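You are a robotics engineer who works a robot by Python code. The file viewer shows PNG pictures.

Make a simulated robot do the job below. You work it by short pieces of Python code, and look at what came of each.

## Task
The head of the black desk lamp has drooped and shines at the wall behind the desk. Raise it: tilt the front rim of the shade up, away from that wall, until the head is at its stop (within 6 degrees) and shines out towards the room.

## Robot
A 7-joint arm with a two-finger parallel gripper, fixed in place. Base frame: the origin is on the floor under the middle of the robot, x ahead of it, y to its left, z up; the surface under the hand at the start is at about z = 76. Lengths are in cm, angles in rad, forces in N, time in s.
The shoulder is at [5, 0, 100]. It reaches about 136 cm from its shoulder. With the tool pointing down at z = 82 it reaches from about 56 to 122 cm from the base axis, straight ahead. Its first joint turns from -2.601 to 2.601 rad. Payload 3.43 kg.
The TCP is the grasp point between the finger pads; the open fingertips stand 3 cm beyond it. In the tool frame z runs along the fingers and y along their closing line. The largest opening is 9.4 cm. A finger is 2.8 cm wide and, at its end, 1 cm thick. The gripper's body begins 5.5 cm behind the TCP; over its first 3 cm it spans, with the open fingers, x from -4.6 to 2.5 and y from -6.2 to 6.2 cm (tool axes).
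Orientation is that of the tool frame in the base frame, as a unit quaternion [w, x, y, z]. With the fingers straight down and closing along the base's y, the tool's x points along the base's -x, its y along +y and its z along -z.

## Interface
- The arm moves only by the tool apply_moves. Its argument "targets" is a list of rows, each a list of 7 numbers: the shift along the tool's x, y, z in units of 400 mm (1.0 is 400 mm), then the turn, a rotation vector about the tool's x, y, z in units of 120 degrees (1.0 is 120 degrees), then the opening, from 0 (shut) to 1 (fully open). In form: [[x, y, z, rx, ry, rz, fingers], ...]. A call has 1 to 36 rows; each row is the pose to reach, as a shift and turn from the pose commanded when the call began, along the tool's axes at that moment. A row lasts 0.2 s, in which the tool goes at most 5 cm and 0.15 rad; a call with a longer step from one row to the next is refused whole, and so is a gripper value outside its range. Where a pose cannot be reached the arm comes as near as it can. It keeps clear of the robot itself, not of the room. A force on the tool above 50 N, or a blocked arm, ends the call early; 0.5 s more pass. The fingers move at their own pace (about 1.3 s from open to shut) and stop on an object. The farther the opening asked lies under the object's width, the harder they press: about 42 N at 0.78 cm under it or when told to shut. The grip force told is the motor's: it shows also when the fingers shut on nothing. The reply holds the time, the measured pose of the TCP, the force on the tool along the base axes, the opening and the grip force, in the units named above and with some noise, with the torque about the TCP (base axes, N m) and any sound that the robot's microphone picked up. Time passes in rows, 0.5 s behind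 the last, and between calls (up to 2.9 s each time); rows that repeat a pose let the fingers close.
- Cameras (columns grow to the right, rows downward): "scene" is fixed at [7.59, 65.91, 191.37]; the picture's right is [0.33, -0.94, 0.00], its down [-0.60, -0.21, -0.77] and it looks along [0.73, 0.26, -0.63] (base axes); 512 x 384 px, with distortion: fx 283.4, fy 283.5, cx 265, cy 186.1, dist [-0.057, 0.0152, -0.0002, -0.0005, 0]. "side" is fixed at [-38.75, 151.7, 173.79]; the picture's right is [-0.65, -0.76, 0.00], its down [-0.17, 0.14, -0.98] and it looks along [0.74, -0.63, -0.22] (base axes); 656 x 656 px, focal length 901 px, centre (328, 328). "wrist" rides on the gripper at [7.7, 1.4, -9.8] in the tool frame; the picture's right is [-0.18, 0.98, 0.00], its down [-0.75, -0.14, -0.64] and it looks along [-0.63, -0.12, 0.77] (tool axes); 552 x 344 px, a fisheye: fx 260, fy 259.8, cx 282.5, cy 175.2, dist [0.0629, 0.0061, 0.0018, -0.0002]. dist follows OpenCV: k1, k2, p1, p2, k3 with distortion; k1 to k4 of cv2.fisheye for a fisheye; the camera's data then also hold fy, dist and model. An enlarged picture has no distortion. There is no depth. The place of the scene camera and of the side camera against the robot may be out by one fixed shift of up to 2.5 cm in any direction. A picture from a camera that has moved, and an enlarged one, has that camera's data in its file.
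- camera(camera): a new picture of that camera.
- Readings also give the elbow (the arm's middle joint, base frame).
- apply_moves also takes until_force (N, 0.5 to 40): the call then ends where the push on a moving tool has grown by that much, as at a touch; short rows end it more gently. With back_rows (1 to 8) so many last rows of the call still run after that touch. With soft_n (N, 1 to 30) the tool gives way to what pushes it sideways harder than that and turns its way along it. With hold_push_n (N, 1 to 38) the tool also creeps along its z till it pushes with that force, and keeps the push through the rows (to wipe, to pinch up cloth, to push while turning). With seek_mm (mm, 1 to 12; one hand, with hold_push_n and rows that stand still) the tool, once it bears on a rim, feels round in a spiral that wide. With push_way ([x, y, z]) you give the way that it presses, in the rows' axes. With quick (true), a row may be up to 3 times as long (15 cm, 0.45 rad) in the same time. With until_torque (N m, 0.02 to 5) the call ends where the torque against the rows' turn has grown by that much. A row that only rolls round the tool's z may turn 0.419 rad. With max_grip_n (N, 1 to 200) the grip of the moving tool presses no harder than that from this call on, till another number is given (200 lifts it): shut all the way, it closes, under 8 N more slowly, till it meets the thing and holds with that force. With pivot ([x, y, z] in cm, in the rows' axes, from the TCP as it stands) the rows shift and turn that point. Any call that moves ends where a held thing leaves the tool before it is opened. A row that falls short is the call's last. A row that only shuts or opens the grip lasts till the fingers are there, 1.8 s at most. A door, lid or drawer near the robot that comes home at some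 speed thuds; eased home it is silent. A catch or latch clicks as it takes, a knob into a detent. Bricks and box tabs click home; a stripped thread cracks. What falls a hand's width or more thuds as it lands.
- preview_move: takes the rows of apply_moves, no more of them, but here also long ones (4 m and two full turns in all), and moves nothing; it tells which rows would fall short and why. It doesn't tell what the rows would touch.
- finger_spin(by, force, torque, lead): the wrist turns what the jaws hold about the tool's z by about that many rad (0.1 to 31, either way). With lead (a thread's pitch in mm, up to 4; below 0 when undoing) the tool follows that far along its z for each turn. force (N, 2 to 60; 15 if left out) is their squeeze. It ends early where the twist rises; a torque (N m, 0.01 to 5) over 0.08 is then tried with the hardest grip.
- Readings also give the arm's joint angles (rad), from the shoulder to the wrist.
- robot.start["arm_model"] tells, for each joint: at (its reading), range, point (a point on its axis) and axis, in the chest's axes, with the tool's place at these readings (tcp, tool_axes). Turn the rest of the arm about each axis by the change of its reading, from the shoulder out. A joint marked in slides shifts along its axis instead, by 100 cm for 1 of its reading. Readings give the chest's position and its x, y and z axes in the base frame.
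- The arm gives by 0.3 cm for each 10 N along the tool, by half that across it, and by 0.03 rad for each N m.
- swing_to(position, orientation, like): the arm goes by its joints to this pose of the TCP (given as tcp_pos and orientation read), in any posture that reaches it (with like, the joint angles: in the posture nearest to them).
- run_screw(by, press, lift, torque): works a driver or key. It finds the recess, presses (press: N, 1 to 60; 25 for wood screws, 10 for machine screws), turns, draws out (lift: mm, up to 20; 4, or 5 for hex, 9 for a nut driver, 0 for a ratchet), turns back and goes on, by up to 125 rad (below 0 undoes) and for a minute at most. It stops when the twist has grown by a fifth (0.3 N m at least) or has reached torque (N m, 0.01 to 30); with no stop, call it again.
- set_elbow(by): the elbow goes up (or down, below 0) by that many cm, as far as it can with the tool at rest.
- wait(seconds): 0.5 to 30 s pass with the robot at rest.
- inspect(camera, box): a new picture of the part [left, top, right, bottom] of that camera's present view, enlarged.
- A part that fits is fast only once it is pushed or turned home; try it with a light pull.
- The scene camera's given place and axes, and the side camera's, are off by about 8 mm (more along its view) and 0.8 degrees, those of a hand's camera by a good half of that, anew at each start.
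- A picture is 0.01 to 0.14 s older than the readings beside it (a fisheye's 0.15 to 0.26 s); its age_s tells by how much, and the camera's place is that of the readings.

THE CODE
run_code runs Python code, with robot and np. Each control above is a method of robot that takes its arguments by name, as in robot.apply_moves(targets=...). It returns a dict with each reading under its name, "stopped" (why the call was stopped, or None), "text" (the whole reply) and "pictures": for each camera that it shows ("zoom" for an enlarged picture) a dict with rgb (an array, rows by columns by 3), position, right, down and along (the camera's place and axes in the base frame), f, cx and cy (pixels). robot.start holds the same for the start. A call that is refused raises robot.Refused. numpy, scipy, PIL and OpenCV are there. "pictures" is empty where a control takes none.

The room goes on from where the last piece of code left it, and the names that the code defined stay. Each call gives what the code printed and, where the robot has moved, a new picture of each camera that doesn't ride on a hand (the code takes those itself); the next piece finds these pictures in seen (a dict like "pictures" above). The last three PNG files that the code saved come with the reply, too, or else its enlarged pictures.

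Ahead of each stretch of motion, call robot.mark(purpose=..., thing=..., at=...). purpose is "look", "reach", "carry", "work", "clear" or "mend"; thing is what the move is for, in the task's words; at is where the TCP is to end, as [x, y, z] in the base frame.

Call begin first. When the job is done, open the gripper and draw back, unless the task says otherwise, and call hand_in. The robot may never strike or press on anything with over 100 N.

Request:
begin()

```text
The code runs in /workdir/runs/start0.
time: 0.0
tcp_pos: [94.3, 26.69, 113.7]
orientation: [0.0, 0.0, 1.0, -0.001]
ft_force: [-0.7, -0.8, -0.6]
torque: [0.02, -0.03, 0.01]
width: 9.39
grasp_force: 0.0
joint angles: [-0.29, 1.918, 0.246, 0.246, 0.0, -1.918, 0.29]
elbow: [85.14, 24.13, 130.52]
chest position: [0.02, 0.0, 99.98]
chest axes: [[1.0, 0.0, 0.0], [0.0, 1.0, 0.0], [0.0, 0.0, 1.0]]
at 0 s; pictures: scene, side
```

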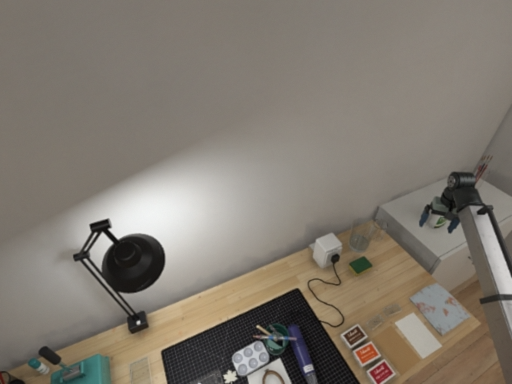

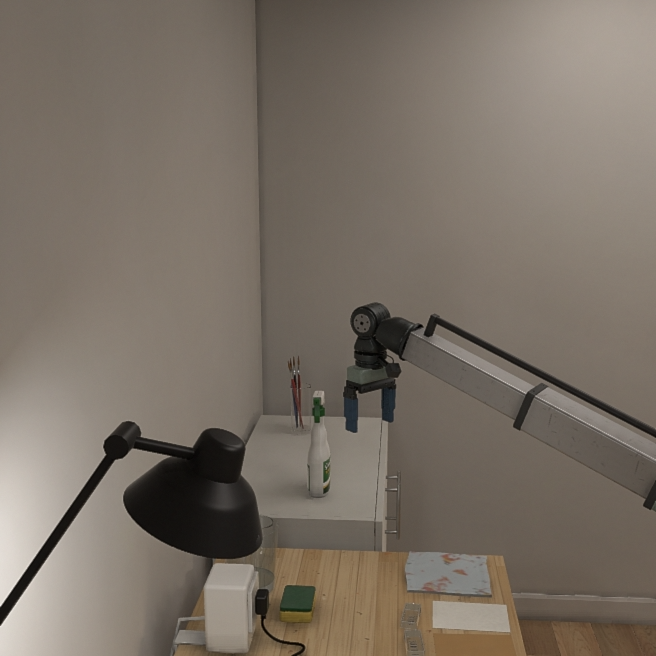

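```python
import pprint
s=robot.start
for k,v in s.items():
    if k!='pictures': print(k, pprint.pformat(v))
for k,p in s['pictures'].items():
    print(k,{a:b for a,b in p.items() if a!='rgb'})
z1=robot.inspect(camera='scene',box=[60,200,200,340])
z2=robot.inspect(camera='side',box=[80,390,290,600])
w=robot.camera(camera='wrist')
from PIL import Image
Image.fromarray(z1['pictures']['zoom']['rgb']).save('z1.png')
Image.fromarray(z2['pictures']['zoom']['rgb']).save('z2.png')
Image.fromarray(w['pictures']['wrist']['rgb']).save('w.png')
for r in (z1,z2,w):
  for k,p in r['pictures'].items():
    print(k,p['rgb'].shape,{a:b for a,b in p.items() if a!='rgb'})
```

```text
stopped None
text ('time: 0.0\n'
 'tcp_pos: [94.3, 26.69, 113.7]\n'
 'orientation: [0.0, 0.0, 1.0, -0.001]\n'
 'ft_force: [-0.7, -0.8, -0.6]\n'
 'torque: [0.02, -0.03, 0.01]\n'
 'width: 9.39\n'
 'grasp_force: 0.0\n'
 'joint angles: [-0.29, 1.918, 0.246, 0.246, 0.0, -1.918, 0.29]\n'
 'elbow: [85.14, 24.13, 130.52]\n'
 'chest position: [0.02, 0.0, 99.98]\n'
 'chest axes: [[1.0, 0.0, 0.0], [0.0, 1.0, 0.0], [0.0, 0.0, 1.0]]')
time 0.0
tcp_pos [94.3, 26.69, 113.7]
orientation [0.0, 0.0, 1.0, -0.001]
ft_force [-0.7, -0.8, -0.6]
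torque [0.02, -0.03, 0.01]
width 9.39
grasp_force 0.0
joint angles [-0.29, 1.918, 0.246, 0.246, 0.0, -1.918, 0.29]
elbow [85.14, 24.13, 130.52]
chest position [0.02, 0.0, 99.98]
chest axes [[1.0, 0.0, 0.0], [0.0, 1.0, 0.0], [0.0, 0.0, 1.0]]
arm_model {'at': [-0.2899, 1.91742, 0.24592, 0.24592, 0.0, -1.91742, 0.2899],
 'axis': [[0.0, 0.0, -1.0],
          [0.2859, -0.9583, 0.0],
          [0.9013, 0.2689, 0.3397],
          [0.9013, 0.2689, 0.3397],
          [0.9013, 0.2689, 0.3397],
          [0.2858, -0.9583, 0.0],
          [0.0001, 0.0, -1.0]],
 'point': [[5.0, 0.0, -13.0],
           [5.0, 0.0, 0.0],
           [61.42, 16.83, 21.27],
           [85.39, 23.98, 30.3],
           [85.39, 23.98, 30.3],
           [94.41, 26.67, 33.7],
           [94.41, 26.67, 27.2]],
 'range': [[-2.56563, 2.56563],
           [0.66323, 2.40855],
           [0.0, 0.33161],
           [0.0, 0.33161],
           [-2.86234, 2.86234],
           [-2.00713, 2.00713],
           [-3.00197, 3.00197]],
 'slides': [False, False, True, True, False, False, False],
 'tcp': [94.41, 26.67, 13.7],
 'tool_axes': [[-1.0, 0.0001, -0.0001],
               [0.0001, 1.0, 0.0],
               [0.0001, 0.0, -1.0]]}
scene {'position': array([  7.59,  65.91, 191.37]), 'right': array([ 0.3302, -0.9439,  0.    ]), 'down': array([-0.5992, -0.2096, -0.7727]), 'along': array([ 0.7293,  0.2551, -0.6348]), 'f': 283.4, 'cx': 265.0, 'cy': 186.1, 'fy': 283.5, 'dist': array([-0.057 ,  0.0152, -0.0002, -0.0005,  0.    ]), 'model': 'radial', 'age_s': 0.088}
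wrist {'position': array([ 86.67,  28.07, 123.49]), 'right': array([0.1842, 0.9829, 0.001 ]), 'down': array([ 0.7534, -0.1419,  0.6421]), 'along': array([ 0.6312, -0.1176, -0.7667]), 'f': 260.0, 'cx': 282.5, 'cy': 175.2, 'fy': 259.8, 'dist': array([ 0.0629,  0.0061,  0.0018, -0.0002]), 'model': 'fisheye', 'age_s': 0.179}
side {'position': array([-38.75, 151.7 , 173.79]), 'right': array([-0.6466, -0.7628,  0.    ]), 'down': array([-0.1656,  0.1404, -0.9761]), 'along': array([ 0.7446, -0.6312, -0.2171]), 'f': 901.2, 'cx': 328.0, 'cy': 328.0, 'age_s': 0.091}
zoom (384, 512, 3) {'position': array([  7.59,  65.91, 191.37]), 'right': array([ 0.3302, -0.9439,  0.    ]), 'down': array([-0.5992, -0.2096, -0.7727]), 'along': array([ 0.7293,  0.2551, -0.6348]), 'f': 745.4, 'cx': 621.7, 'cy': -36.7, 'age_s': 0.088}
zoom (656, 656, 3) {'position': array([-38.75, 151.7 , 173.79]), 'right': array([-0.6466, -0.7628,  0.    ]), 'down': array([-0.1656,  0.1404, -0.9761]), 'along': array([ 0.7446, -0.6312, -0.2171]), 'f': 2815.1, 'cx': 774.7, 'cy': -193.7, 'age_s': 0.091}
wrist (344, 552, 3) {'position': array([ 86.67,  28.07, 123.49]), 'right': array([0.1842, 0.9829, 0.001 ]), 'down': array([ 0.7534, -0.1419,  0.6421]), 'along': array([ 0.6312, -0.1176, -0.7667]), 'f': 260.0, 'cx': 282.5, 'cy': 175.2, 'fy': 259.8, 'dist': array([ 0.0629,  0.0061,  0.0018, -0.0002]), 'model': 'fisheye', 'age_s': 0.179}
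at 0 s; pictures: z1.png, z2.png, w.png
```

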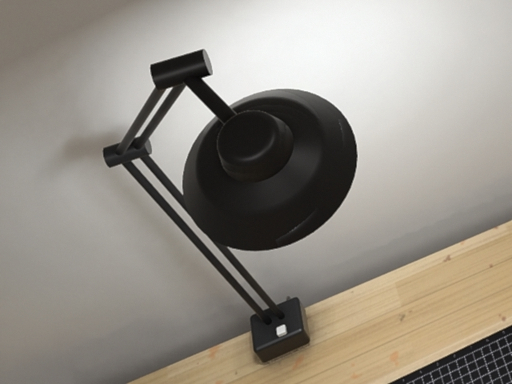

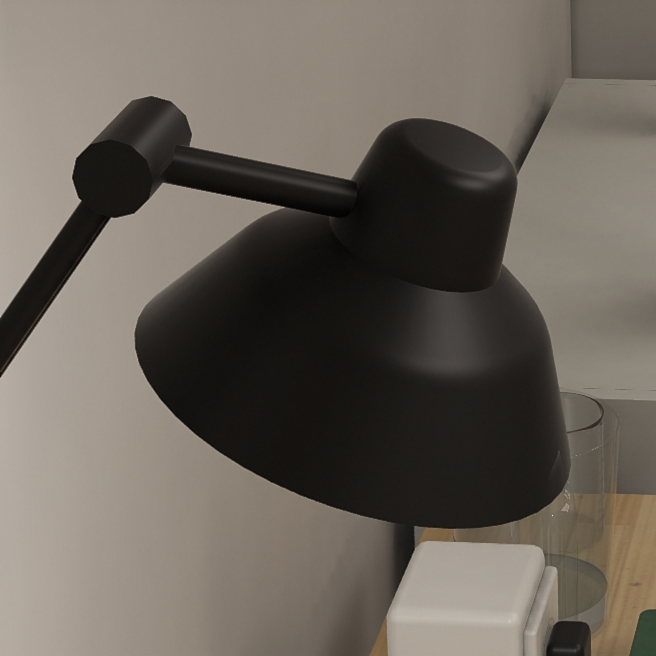

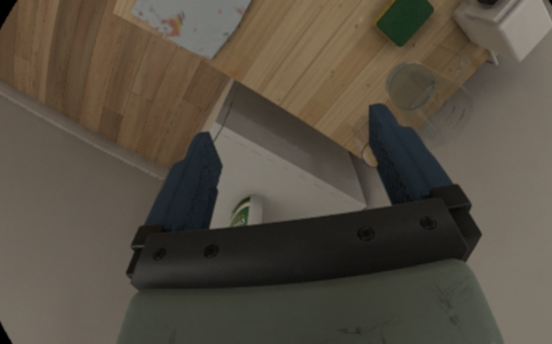

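```python
import cv2
from scipy.spatial.transform import Rotation as Rot
def ray(p,u,v):
    K=np.array([[p['f'],0,p['cx']],[0,p.get('fy',p['f']),p['cy']],[0,0,1.]])
    pt=np.array([[[u,v]]],float)
    if p.get('model')=='fisheye':
        x,y=cv2.fisheye.undistortPoints(pt,K,np.array(p['dist']))[0,0]
    elif 'dist' in p:
        x,y=cv2.undistortPoints(pt,K,np.array(p['dist']))[0,0]
    else:
        x,y=(u-p['cx'])/p['f'],(v-p['cy'])/p['f']
    d=p['right']*x+p['down']*y+p['along']
    return np.array(p['position'],float),d/np.linalg.norm(d)
def proj(p,X):
    X=np.atleast_2d(X)-p['position']
    c=np.stack([X@p['right'],X@p['down'],X@p['along']],1)
    K=np.array([[p['f'],0,p['cx']],[0,p.get('fy',p['f']),p['cy']],[0,0,1.]])
    if p.get('model')=='fisheye':
        r=np.hypot(c[:,0],c[:,1]); th=np.arctan2(r,c[:,2]); k=p['dist']
        td=th*(1+k[0]*th**2+k[1]*th**4+k[2]*th**6+k[3]*th**8)
        return np.stack([K[0,0]*td*c[:,0]/r+K[0,2],K[1,1]*td*c[:,1]/r+K[1,2]],1)
    return cv2.projectPoints(c,np.zeros(3),np.zeros(3),K,np.array(p.get('dist',np.zeros(5))))[0][:,0]
def tri(*rs):
    A=np.zeros((3,3));b=np.zeros(3)
    for o,d in rs:
        M=np.eye(3)-np.outer(d,d);A+=M;b+=M@o
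    X=np.linalg.solve(A,b)
    return X,[np.linalg.norm(np.cross(X-o,d)) for o,d in rs]
def onz(r,z):
    o,d=r;return o+d*(z-o[2])/d[2]
np.set_printoptions(precision=3,suppress=True)
P1=z1['pictures']['zoom'];P2=z2['pictures']['zoom']
SC=s['pictures']['scene'];SD=s['pictures']['side'];W0=w['pictures']['wrist']
print('hinge',tri(ray(P1,182,69),ray(P2,132,157)))
print('cap top',tri(ray(P1,248,137),ray(P2,459,152)))
print('neck/cap',tri(ray(P1,228,117),ray(P2,352,198)))
print('base',onz(ray(P1,280,330),79))
for uv in [(20,366),(150,313),(300,250),(373,219),(480,322),(400,383)]:
    print(uv,onz(ray(SC,*uv),76))
for uv in [(213,549),(503,555),(524,655),(180,655)]:
    print(uv,onz(ray(SD,*uv),76))
print('sponge',tri(ray(SC,360,264),ray(SD,298,598)),tri(ray(SC,360,264),ray(W0,405,17)))
z3=robot.inspect(camera='scene',box=[75,212,180,298])
z4=robot.inspect(camera='side',box=[320,290,440,440])
z5=robot.inspect(camera='scene',box=[405,165,495,240])
for n,z in (('z3',z3),('z4',z4),('z5',z5)):
    Image.fromarray(z['pictures']['zoom']['rgb']).save(n+'.png')
```

```text
hinge (array([ 35.417, 114.384, 145.091]), [np.float64(0.12839772359998547), np.float64(0.1283977235999686)])
cap top (array([ 31.935, 105.037, 144.134]), [np.float64(0.2571908572097424), np.float64(0.2571908572097469)])
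neck/cap (array([ 33.23 , 108.399, 143.253]), [np.float64(0.5236022779789657), np.float64(0.5236022779789802)])
base [ 38.94  130.644  79.   ]
(20, 366) [ 10.673 163.378  76.   ]
(150, 313) [ 44.886 130.139  76.   ]
(300, 250) [98.022 78.82  76.   ]
(373, 219) [132.63   44.819  76.   ]
(480, 322) [85.726 -1.384 76.   ]
(400, 383) [52.231 30.816 76.   ]
(213, 549) [129.744  44.706  76.   ]
(503, 555) [83.196 -5.443 76.   ]
(524, 655) [54.351 23.975 76.   ]
(180, 655) [96.6   73.817 76.   ]
sponge (array([93.209, 49.408, 81.47 ]), [np.float64(1.4830963901371517), np.float64(1.4830963901371679)]) (array([94.529, 48.632, 79.835]), [np.float64(1.7829249951076487), np.float64(1.7829249951076485)])
at 0 s; pictures: z3.png, z4.png, z5.png
```

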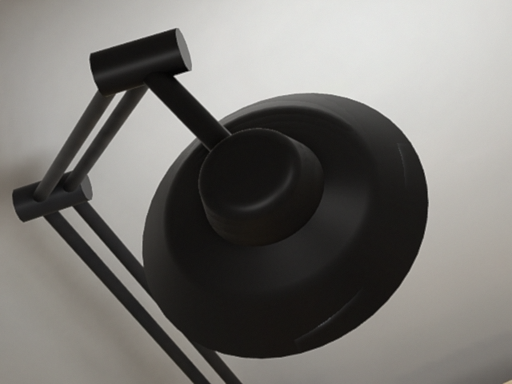

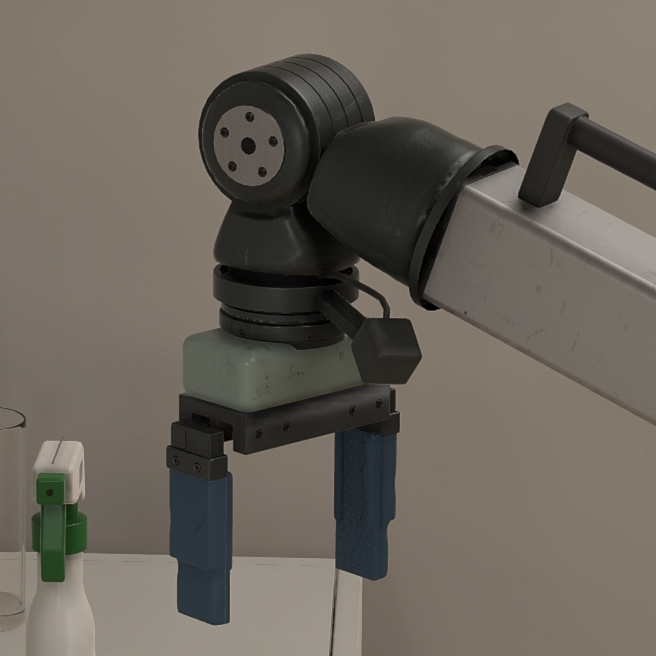

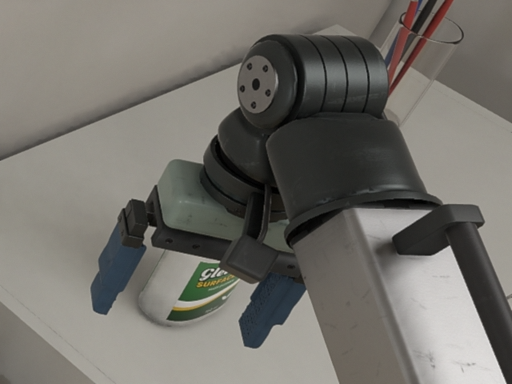

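```python
P3=z3['pictures']['zoom'];P4=z4['pictures']['zoom'];P5=z5['pictures']['zoom']
tcp=np.array(s['tcp_pos'])
for nm,X in (('tip+y',tcp+[0,5.2,-3]),('tip-y',tcp+[0,-5.2,-3]),('wrist',tcp+[0,0,20]),('wristface',tcp+[0,0,20]+3.5*np.array([-0.2858,0.9583,0]))):
    print(nm,X,proj(P4,X),proj(P5,X))
print(tri(ray(P4,203,619),ray(P5,101,308)),tri(ray(P4,362,573),ray(P5,250,341)),tri(ray(P4,248,146),ray(P5,256,84)))
z6=robot.inspect(camera='side',box=[0,400,256,656])
P6=z6['pictures']['zoom']
def gam(a,g=0.5): return (255*(a/255.)**g).astype(np.uint8)
Image.fromarray(gam(P3['rgb'])).resize((1024,768),Image.LANCZOS).save('a.png')
Image.fromarray(gam(P2['rgb'])).save('b.png')
Image.fromarray(gam(P6['rgb'])).save('c.png')
```

```text
tip+y [ 94.3   31.89 110.7 ] [[212.75  641.662]] [[120.124 339.44 ]]
tip-y [ 94.3   21.49 110.7 ] [[369.346 596.135]] [[274.091 374.998]]
wrist [ 94.3   26.69 133.7 ] [[297.519 156.644]] [[339.146 120.564]]
wristface [ 93.3    30.044 133.7  ] [[259.598 170.143]] [[283.307 118.933]]
(array([ 93.903,  33.694, 112.841]), [np.float64(0.7616192968484016), np.float64(0.7616192968484056)]) (array([ 93.514,  23.794, 113.136]), [np.float64(0.8762941483603319), np.float64(0.8762941483603649)]) (array([ 92.318,  32.375, 135.831]), [np.float64(0.694621436946154), np.float64(0.6946214369461514)])
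at 0 s; pictures: a.png, b.png, c.png
```

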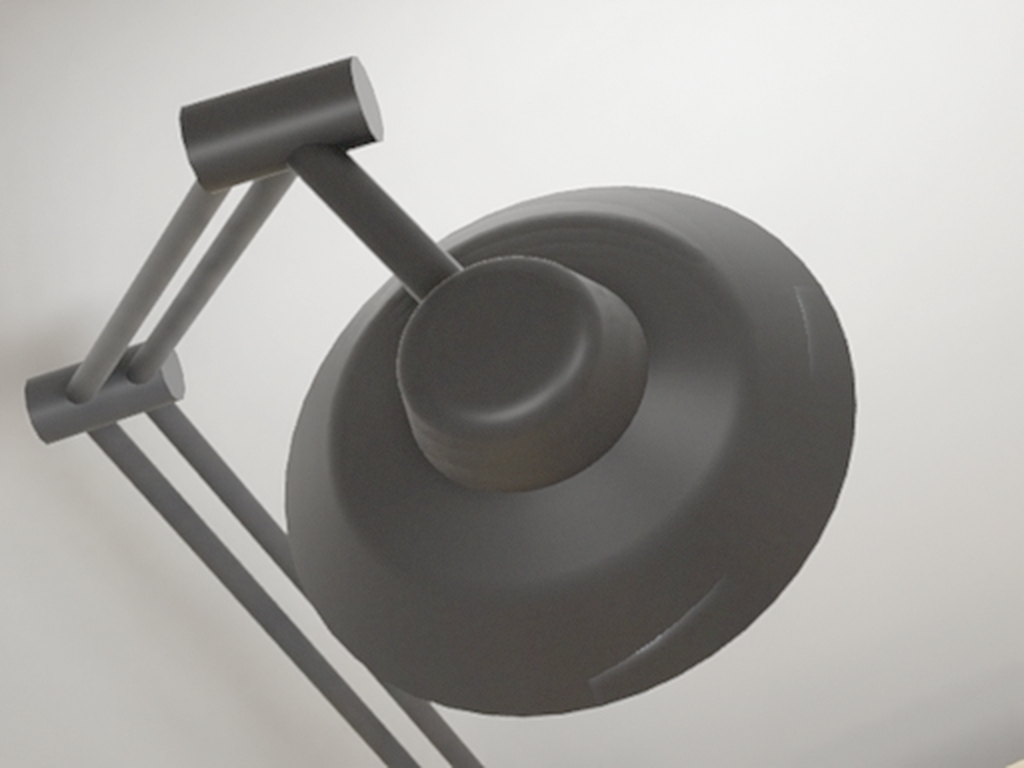

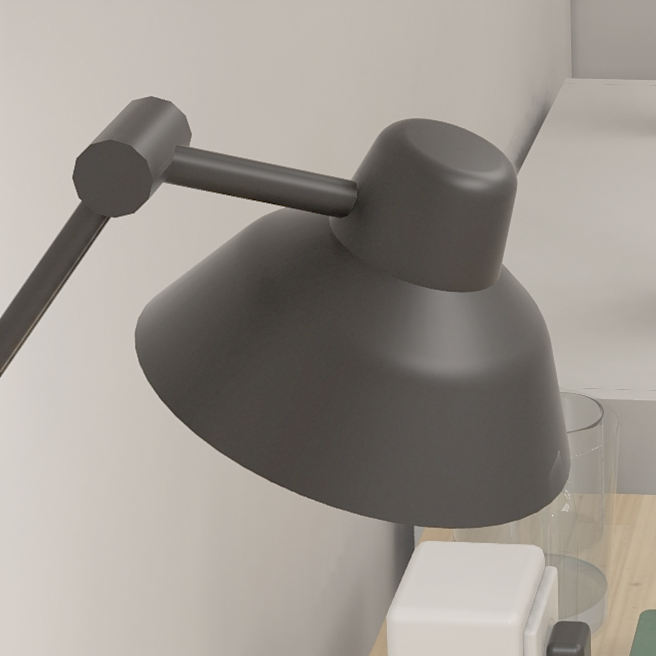

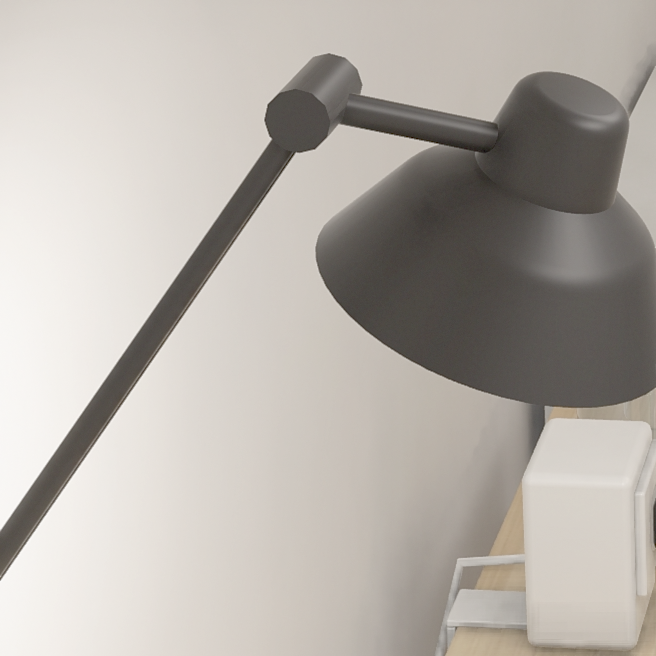

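```python
from scipy.optimize import least_squares
from scipy.spatial import ConvexHull
def contour(P,th,box=None):
    g=cv2.GaussianBlur(P['rgb'].astype(np.float32).mean(2),(0,0),0.8)
    m=(g<th).astype(np.uint8)
    cs,_=cv2.findContours(m,cv2.RETR_EXTERNAL,cv2.CHAIN_APPROX_NONE)
    return max(cs,key=cv2.contourArea)[:,0].astype(float)
c3=contour(P3,110);c2=contour(P2,68)
def frame(psi,th):
    h=np.array([np.cos(psi),np.sin(psi),0]);z=np.array([0,0,1.])
    n=h*np.cos(th)+z*np.sin(th); u=-h*np.sin(th)+z*np.cos(th); a=np.cross(n,u)
    return n,u,a
T=np.linspace(0,2*np.pi,180,endpoint=False)
def circ(C,e1,e2,r): return C+r*(np.outer(np.cos(T),e1)+np.outer(np.sin(T),e2))
def hulld(P,X,pts):
    uv=proj(P,X);h=ConvexHull(uv)
    return (pts@h.equations[:,:2].T+h.equations[:,2]).max(1)
def parts(x):
    H=x[:3];n,u,a=frame(x[3],x[4]);L,R,d,R2,d2,rh,lh,rn=x[5:13]
    C=H+L*n
    shade=np.vstack([circ(C-d*u,n,a,R),circ(C-d2*u,n,a,R2),circ(C-x[13]*u,n,a,x[14])])
    hinge=np.vstack([circ(H+lh*a,n,u,rh),circ(H-lh*a,n,u,rh)])
    neck=np.vstack([circ(H,u,a,rn),circ(C,u,a,rn)])
    cap=np.vstack([circ(C-x[13]*u,n,a,x[14]),circ(C+(x[15]-0.4)*u,n,a,x[16]),circ(C+x[15]*u,n,a,x[16]-0.5)])
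    return dict(shade=shade,hinge=hinge,neck=neck,cap=cap)
def sel(c,f): return c[f(c[:,0],c[:,1])][::3]
obs=[(P3,'shade',sel(c3,lambda u,v:((u>235)&(v<362))|((u>140)&(u<195)&(v>140)&(v<255)))),
(P3,'hinge',sel(c3,lambda u,v:(v<68)|((u<96)&(v<88)))),
(P3,'neck',sel(c3,lambda u,v:(u>155)&(u<215)&(v>82)&(v<132))),
(P2,'shade',sel(c2,lambda u,v:((u>125)&(u<275)&(v>225))|((u>270)&(u<380)&(v>450)&(v<522))|((u>430)&(u<555)&(v>490)&(v<535))|((u>510)&(u<560)&(v>280)&(v<385)))),
(P2,'hinge',sel(c2,lambda u,v:((v<138)&(u<200))|((u<80)&(v<195)))),
(P2,'neck',sel(c2,lambda u,v:((u>200)&(u<275)&(v<207))|((u>200)&(u<350)&(v<185)))),
(P2,'cap',sel(c2,lambda u,v:((u>362)&(u<505)&(v<175))|((u>500)&(u<522)&(v>190)&(v<255))))]
capsc=np.array([(398,370),(404,335),(430,292),(480,263),(530,256),(570,270),(610,293),(640,328),(648,370),(625,428),(575,474),(520,491),(465,483),(430,458),(410,420)])/2
obs.append((P3,'cap',np.repeat(capsc,3,0)))
def res(x):
    pp=parts(x);r=[]
    for P,k,pts in obs:
        q=pts+(np.array([0,x[17]]) if P is P2 else 0)
        r.append(hulld(P,pp[k],q)*(0.5 if P is P2 else 1))
    return np.concatenate(r)
x0=np.array([35.4,114.4,145.1,np.arctan2(-0.94,-0.35),-0.27,9,8,9.5,6,5,1.4,2.5,0.6,2,3,2,2.6,0])
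f=least_squares(res,x0,loss='soft_l1');xf=f.x
print(xf,np.degrees(xf[3:5]),np.sqrt(np.mean(f.fun**2)))
def draw(P,x,name,sc=1,g=0.6):
    im=cv2.resize(gam(P['rgb'],g),None,fx=sc,fy=sc,interpolation=cv2.INTER_CUBIC)
    for k,X in parts(x).items():
        for u,v in proj(P,X)[::2]:
            if abs(u)<5000 and abs(v)<5000: cv2.circle(im,(int(round((u+.5)*sc-.5)),int(round((v+.5)*sc-.5))),1,(255,0,0),-1)
    Image.fromarray(im).save(name)
draw(P3,xf,'a.png',2);draw(P2,xf,'b.png')
n,u,a=frame(xf[3],xf[4]);print(n,u,a)
print('front rim',xf[:3]+(xf[5]+xf[6])*n-xf[7]*u)
# elbow & base in lamp plane
for uv in [(128,151),(272,316)]:
    o,d=ray(P1,*uv);t=((xf[:3]-o)@a)/(d@a);print(o+t*d)
for uv in [(0,560),(280,155)]:
    o,d=ray(P6,*uv);t=((xf[:3]-o)@a)/(d@a);print(o+t*d)
```

```text
[ 35.137 114.157 145.026  -1.779  -0.367   9.315   6.171   7.751   7.18
   4.577   1.652   1.507   0.574   0.367   3.158   2.808   1.791  -1.112] [-101.933  -21.013] 4.842615189551435
[-0.193 -0.913 -0.359] [-0.074 -0.351  0.934] [-0.978  0.207  0.   ]
front rim [ 32.722 102.733 132.237]
[ 41.357 143.588 113.516]
[ 38.301 129.129  85.741]
[ 37.695 126.263 129.915]
[ 35.465 115.708 143.282]
at 0 s; pictures: a.png, b.png
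```

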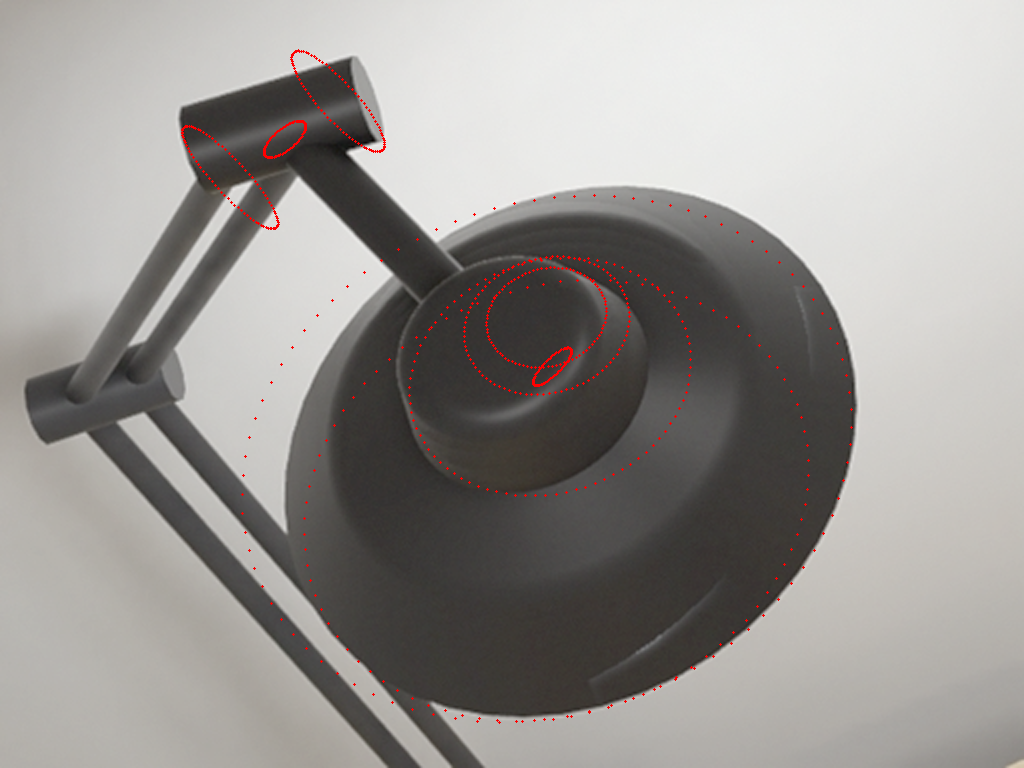

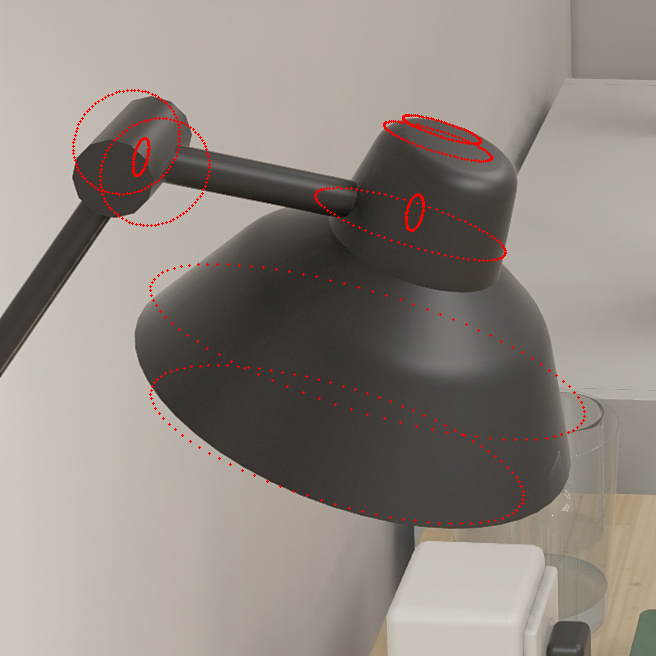

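```python
A,e=tri(ray(P3,98,74),ray(P2,112,178));B,e2=tri(ray(P3,184,49.5),ray(P2,153,134))
print(A,B,e,e2,(B-A),np.degrees(np.arctan2(*(B-A)[1::-1])))
for P,nm,sc in ((P3,'a.png',2),(P2,'b.png',1)):
    im=cv2.resize(gam(P['rgb']),None,fx=sc,fy=sc)
    for Q,k,pts in obs:
        if Q is P:
            for u_,v_ in pts: cv2.circle(im,(int(u_*sc),int(v_*sc)),2,dict(shade=(255,0,0),hinge=(0,255,0),neck=(0,0,255),cap=(255,255,0))[k],-1)
    Image.fromarray(im).save(nm)
```

```text
[ 33.983 115.769 145.128] [ 36.769 112.935 145.113] [np.float64(0.10452501185850328), np.float64(0.10452501185850664)] [np.float64(0.09893669797698251), np.float64(0.0989366979769636)] [ 2.786 -2.834 -0.015] -45.4824690463428
at 0 s; pictures: a.png, b.png
```

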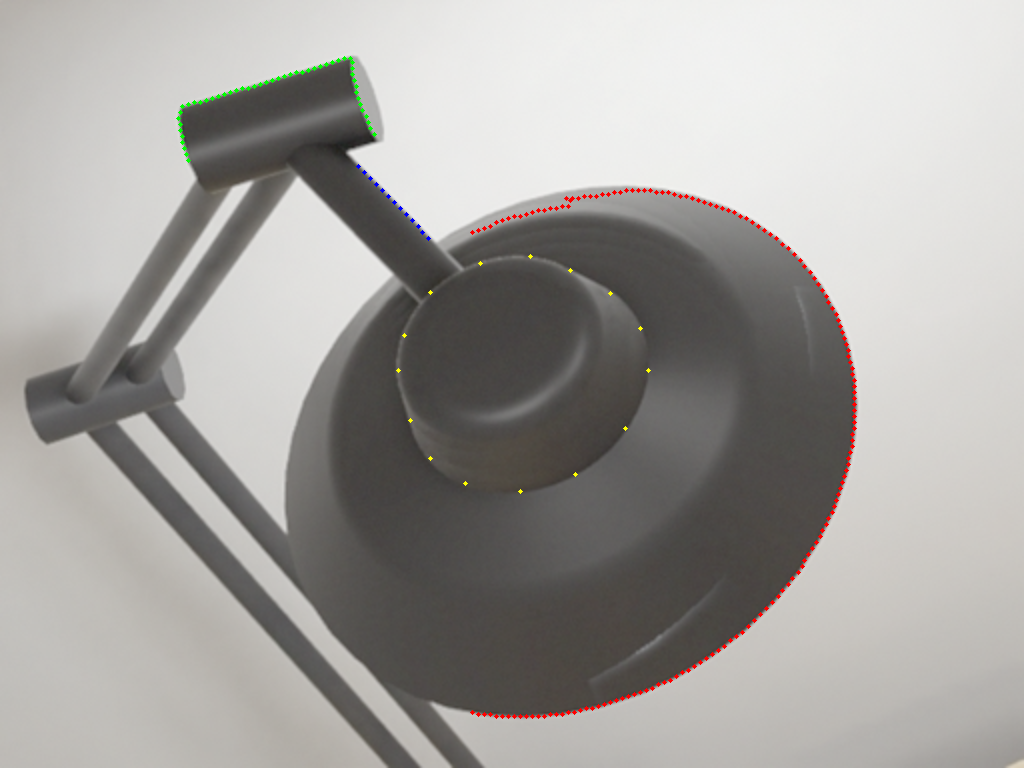

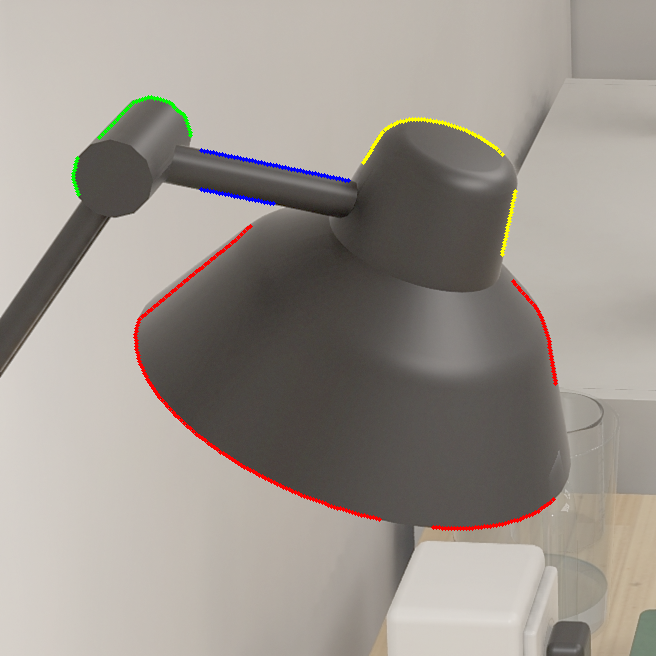

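```python
c3=contour(P3,140);c2=contour(P2,90)
def frame2(psi,th,ro):
    n,u,a=frame(psi,th)
    return n,u*np.cos(ro)+a*np.sin(ro),a*np.cos(ro)-u*np.sin(ro)
PSI=np.radians(-135)
def sparts(x):
    C=x[:3];n,u,a=frame2(PSI,x[3],x[4]);R,R2,h2,R3,h3,R4,h4=x[5:12]
    shade=np.vstack([circ(C,n,a,R),circ(C+h2*u,n,a,R2),circ(C+h3*u,n,a,R3)])
    cap=np.vstack([circ(C+h3*u,n,a,R3),circ(C+(h4-0.4)*u,n,a,R4),circ(C+h4*u,n,a,R4-0.5)])
    return dict(shade=shade,cap=cap)
left=np.array([(287,500),(292,440),(318,370),(355,316),(295,565),(330,632),(380,678),(440,705),(480,216),(540,194),(600,186)])/2
sideshade=np.array([(135,340),(143,311),(190,272),(250,224),(520,283),(540,312),(550,347),(564,420),(570,465),(563,490)])
obs2=[(P3,'shade',np.vstack([sel(contour(P3,115),lambda u,v:((u>330)&(v<362))|((u>240)&(v>300)&(v<362))),np.repeat(left,6,0)])),
(P2,'shade',np.vstack([sel(contour(P2,75),lambda u,v:((u>125)&(u<275)&(v>350))|((u>270)&(u<370)&(v>450)&(v<520))|((u>430)&(u<555)&(v>490)&(v<535))),np.repeat(sideshade,6,0)])),
(P2,'cap',np.vstack([obs[6][2],np.repeat([(330,224),(345,250),(400,279),(460,292),(495,282)],5,0)])),obs[7]]
def res2(x):
    pp=sparts(x);r=[]
    for P,k,pts in obs2:
        q=pts+(np.array([0,x[12]]) if P is P2 else 0)
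        r.append(hulld(P,pp[k],q)*(0.5 if P is P2 else 1))
    return np.concatenate(r)
f=least_squares(res2,[34,107,135,-0.3,0,8,5.7,4.2,3,6.6,2.6,10,0],loss='soft_l1');xs=f.x
print(xs,np.degrees(xs[3:5]),np.sqrt(np.mean(f.fun**2)))
def drawX(P,Xs,name,sc=1,g=0.6,step=2):
    im=cv2.resize(gam(P['rgb'],g),None,fx=sc,fy=sc,interpolation=cv2.INTER_CUBIC)
    for X in Xs:
        for u,v in proj(P,X)[::step]:
            if abs(u)<5000 and abs(v)<5000: cv2.circle(im,(int(round((u+.5)*sc-.5)),int(round((v+.5)*sc-.5))),1,(255,0,0),-1)
    Image.fromarray(im).save(name)
drawX(P3,sparts(xs).values(),'a.png',2);drawX(P2,sparts(xs).values(),'b.png')
H=(A+B)/2
n,u,a=frame2(PSI,xs[3],xs[4]);print(n,u,a)
print('rim centre rel hinge (n,u,a)',[(xs[:3]-H)@e for e in (n,u,a)])
print('front rim',xs[:3]+xs[5]*n)
```

```text
[ 34.371 107.602 136.44   -0.4    -0.015   7.024   5.115   4.349   2.756
   5.641   2.17    9.313 -26.998] [-22.932  -0.863] 1.6400382567127676
[-0.651 -0.651 -0.39 ] [-0.265 -0.286  0.921] [-0.711  0.703  0.014]
rim centre rel hinge (n,u,a) [np.float64(8.432448380180974), np.float64(-5.796628910726498), np.float64(-4.150245515601641)]
front rim [ 29.797 103.027 133.703]
at 0 s; pictures: a.png, b.png
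```

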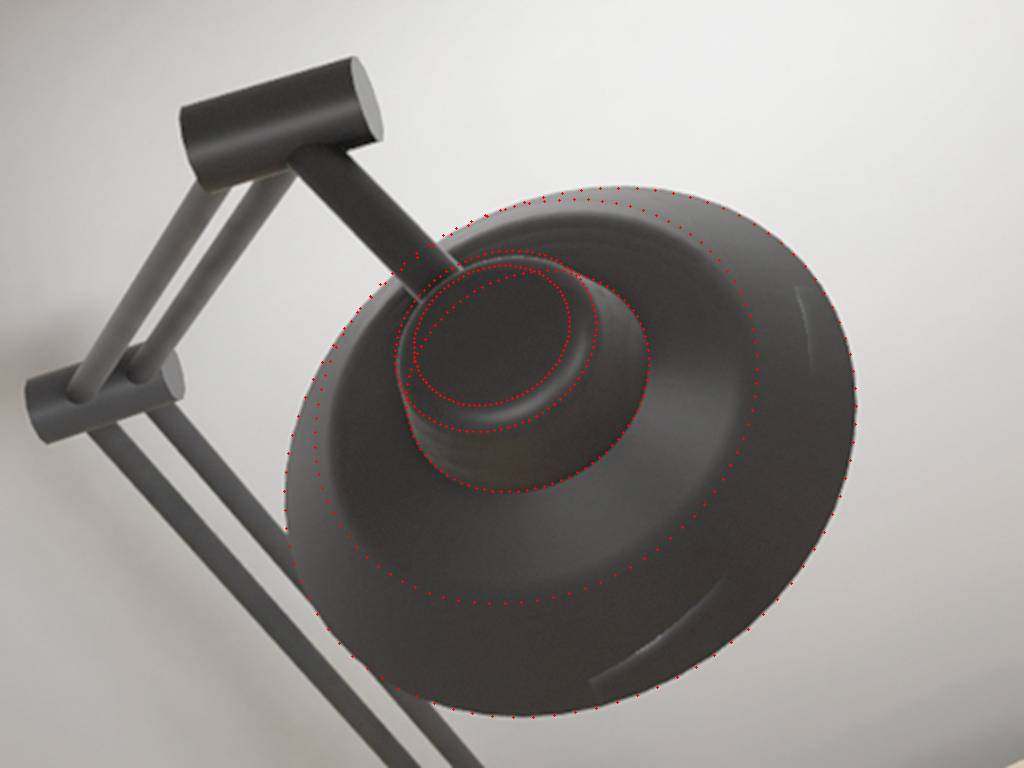

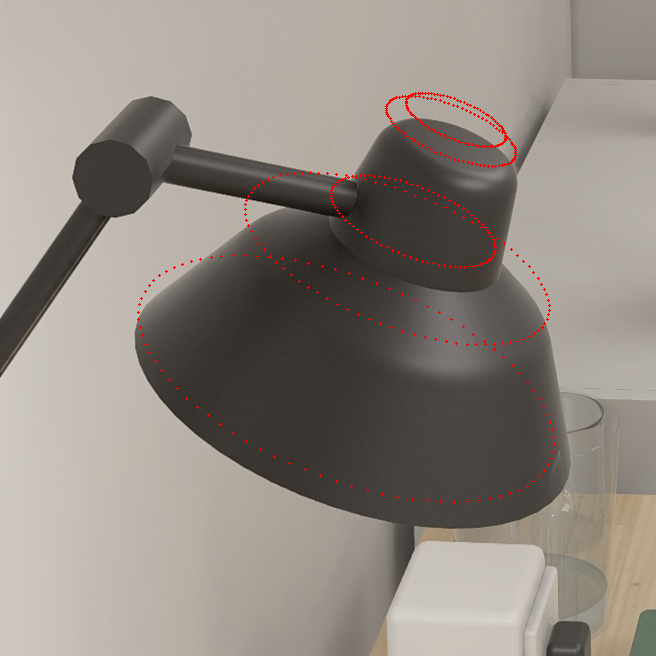

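```python
from scipy.spatial.transform import Slerp
def q2R(q): return Rot.from_quat([q[1],q[2],q[3],q[0]])
def rows_from(p0,R0,poses):
    return [list(R0.inv().apply(p-p0)/40)+list((R0.inv()*R).as_rotvec()/np.radians(120))+[float(g)] for p,R,g in poses]
p0=np.array(s['tcp_pos']);R0=q2R(s['orientation'])
hh=np.array([np.cos(PSI),np.sin(PSI),0]);Z=np.array([0,0,1.])
zt=-hh;xt=-Z;yt=np.cross(zt,xt)
R1=Rot.from_matrix(np.stack([xt,yt,zt],1))
rim0=np.array([30.3,100.8,130.9])
p1=rim0+8*hh-3.4*Z
N=30
tt=np.arange(1,N+1)/N
v=np.minimum(1,np.minimum((np.arange(N)+.6)/5,(N-np.arange(N)-.5)/8));ss=np.cumsum(v)/v.sum()
sl=Slerp([0,1],Rot.concatenate([R0,R1]))
poses=[(p0+(p1-p0)*k,sl(min(1,k/0.97)),max(0,1-(i+1)/12)) for i,k in enumerate(ss)]
rows=rows_from(p0,R0,poses)
print(p1,np.linalg.norm(p1-p0)*np.diff(np.r_[0,ss]).max())
print(robot.preview_move(targets=rows)['text'])
for p,R,g in poses[::4]+poses[-1:]:
    wv=p-20*R.apply([0,0,1])-[5,0,100]
    print(p,np.linalg.norm(wv).round(1),np.degrees(np.arccos(wv@R.apply([0,0,1])/np.linalg.norm(wv))).round(1))
# later arc
Hh=rim0-11.95*hh+11.4*Z
arc=[(Hh+16.5*(hh*np.cos(b)+Z*np.sin(b))+1*hh-1.3*Z,R1,0) for b in np.radians(np.arange(-44,60,10))]
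print(robot.preview_move(targets=rows_from(p0,R0,poses[9::10]+arc))['text'])
```

```text
[ 24.643  95.143 127.5  ] 4.179339021138539
every row is in reach
[ 93.946  27.038 113.77 ] 98.8 109.5
[ 86.626  34.231 115.22 ] 91.8 101.9
[ 74.82   45.834 117.559] 82.7 89.1
[ 63.013  57.436 119.898] 76.9 75.9
[ 51.207  69.038 122.237] 75.1 63.1
[ 39.401  80.64  124.576] 77.4 52.0
[ 29.255  90.611 126.586] 82.2 44.6
[ 24.828  94.962 127.463] 85.5 44.4
[ 24.643  95.143 127.5  ] 85.7 44.5
every row is in reach
at 0 s; pictures: scene, side
```

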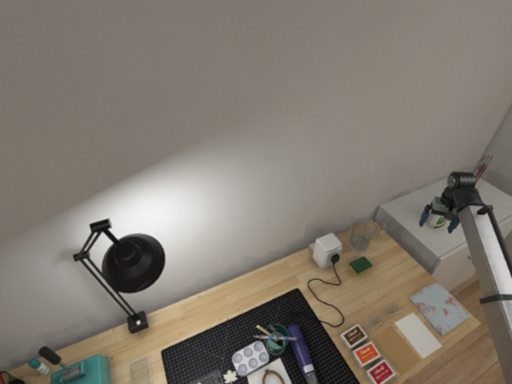

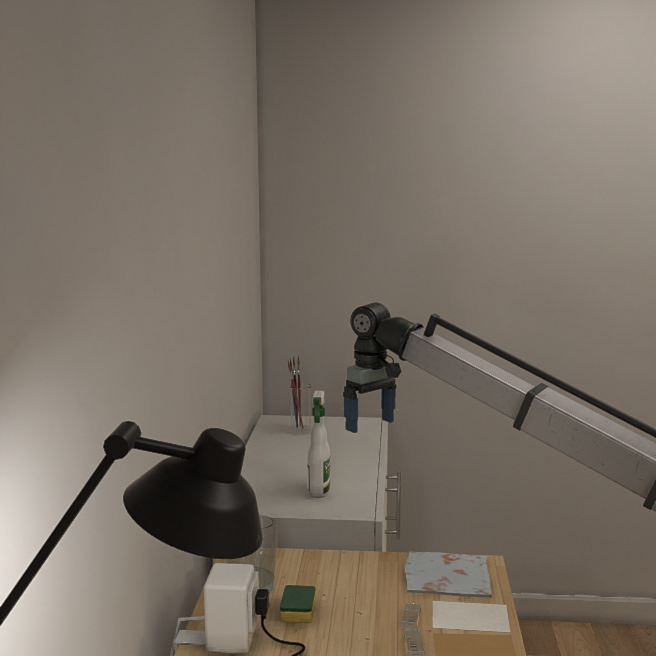

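```python
robot.mark(purpose='reach',thing='front rim of the lamp shade',at=[float(c) for c in p1])
r=robot.apply_moves(targets=rows);print(r['text'],r['stopped'],r['pictures'].keys())
pc,Rc=p1.copy(),R1
w1=robot.camera(camera='wrist');W1=w1['pictures']['wrist'];print(w1['text'])
Q1=robot.inspect(camera='scene',box=[70,205,230,345])['pictures']['zoom']
Q2=robot.inspect(camera='side',box=[90,390,356,656])['pictures']['zoom']
Image.fromarray(gam(Q1['rgb'],.7)).resize((1024,768),Image.LANCZOS).save('a.png')
Image.fromarray(gam(Q2['rgb'],.7)).save('b.png')
Image.fromarray(gam(W1['rgb'],.8)).resize((1104,688),Image.LANCZOS).save('c.png')
```

```text
time: 6.5
tcp_pos: [24.67, 94.99, 127.64]
orientation: [0.653, -0.271, 0.654, 0.27]
ft_force: [0.0, 0.1, -0.7]
torque: [0.01, 0.0, 0.01]
width: 0.0
grasp_force: 32.9
joint angles: [-1.503, 1.899, 0.178, 0.178, -1.213, -0.78, 1.089]
elbow: [9.8, 71.3, 124.3]
joints allow a turn about the tool's z of: [1.92, -4.014]
chest position: [0.02, 0.0, 99.98]
chest axes: [[1.0, 0.0, 0.0], [0.0, 1.0, 0.0], [0.0, 0.0, 1.0]] None dict_keys([])
taken
at 6 s; pictures: scene, side, a.png, b.png, c.png
```

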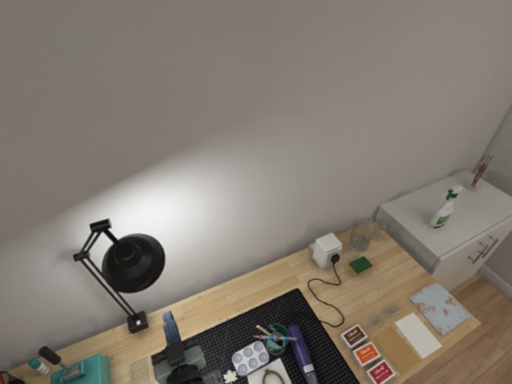

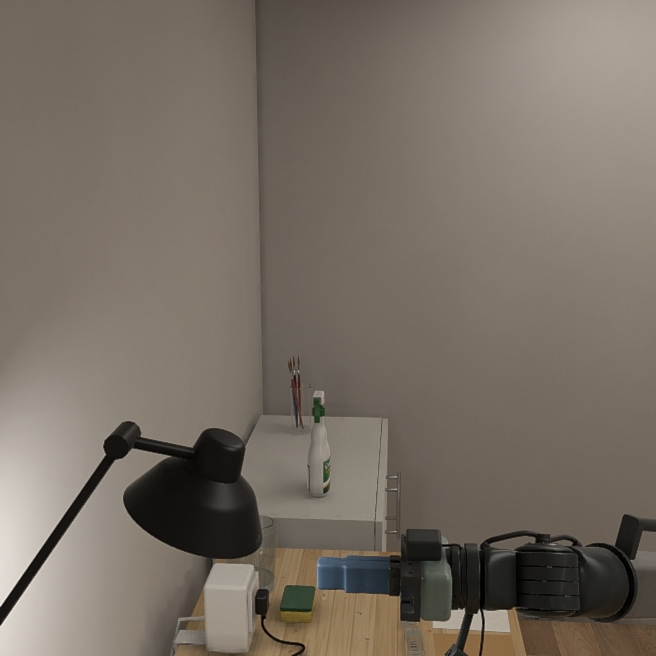

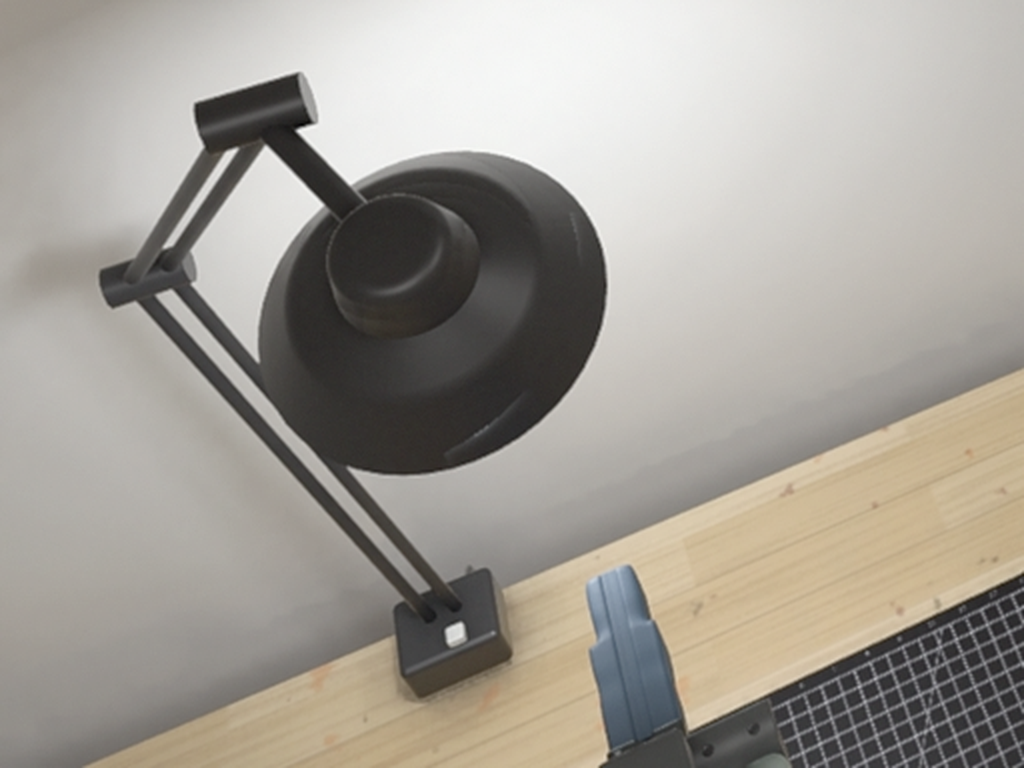

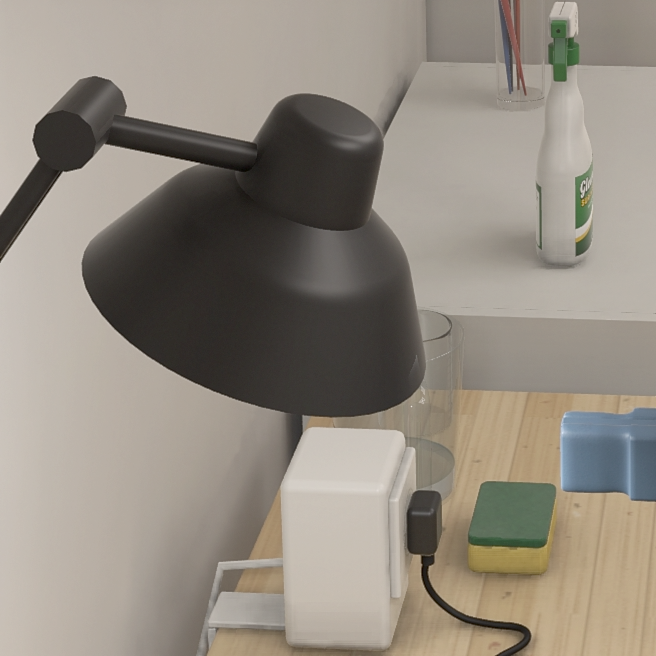

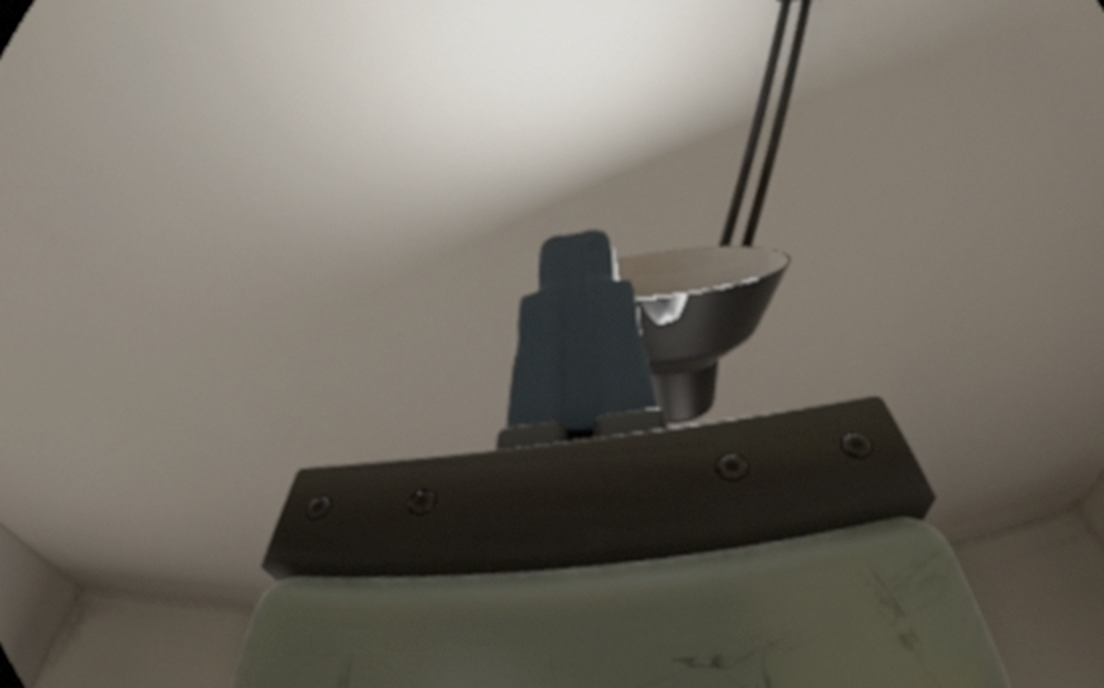

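```python
pm=np.array(r['tcp_pos']);Rm=q2R(r['orientation'])
tiptop=pm+Rm.apply([-1.1,0,3])
X,e=tri(ray(Q1,614,570),ray(Q2,565,417));print(X,e,tiptop,X-tiptop)
WZ=robot.inspect(camera='wrist',box=[250,100,410,220])['pictures']['zoom']
print({k:v for k,v in WZ.items() if k!='rgb'},WZ['rgb'].shape)
F1=robot.inspect(camera='scene',box=[135,300,220,384])['pictures']['zoom']
F2=robot.inspect(camera='side',box=[305,510,445,650])['pictures']['zoom']
Image.fromarray(gam(F1['rgb'],.7)).resize((1024,768),Image.LANCZOS).save('a.png')
Image.fromarray(gam(F2['rgb'],.7)).save('b.png')
xx=xs.copy();xx[:3]-=X-tiptop+np.array([0,0,.5])
drawX(WZ,sparts(xx).values(),'c.png',2,g=.8,step=4)
```

```text
[ 31.205  76.647 119.655] [np.float64(13.289204391620167), np.float64(13.289204391620178)] [ 26.793  97.112 128.734] [  4.411 -20.465  -9.079]
{'position': array([ 16.66,  89.24, 119.99]), 'right': array([-0.693,  0.697,  0.184]), 'down': array([-0.352, -0.55 ,  0.757]), 'along': array([0.629, 0.46 , 0.627]), 'f': 828.6, 'cx': 106.4, 'cy': 330.3, 'age_s': 0.167} (552, 552, 3)
at 6 s; pictures: a.png, b.png, c.png
```

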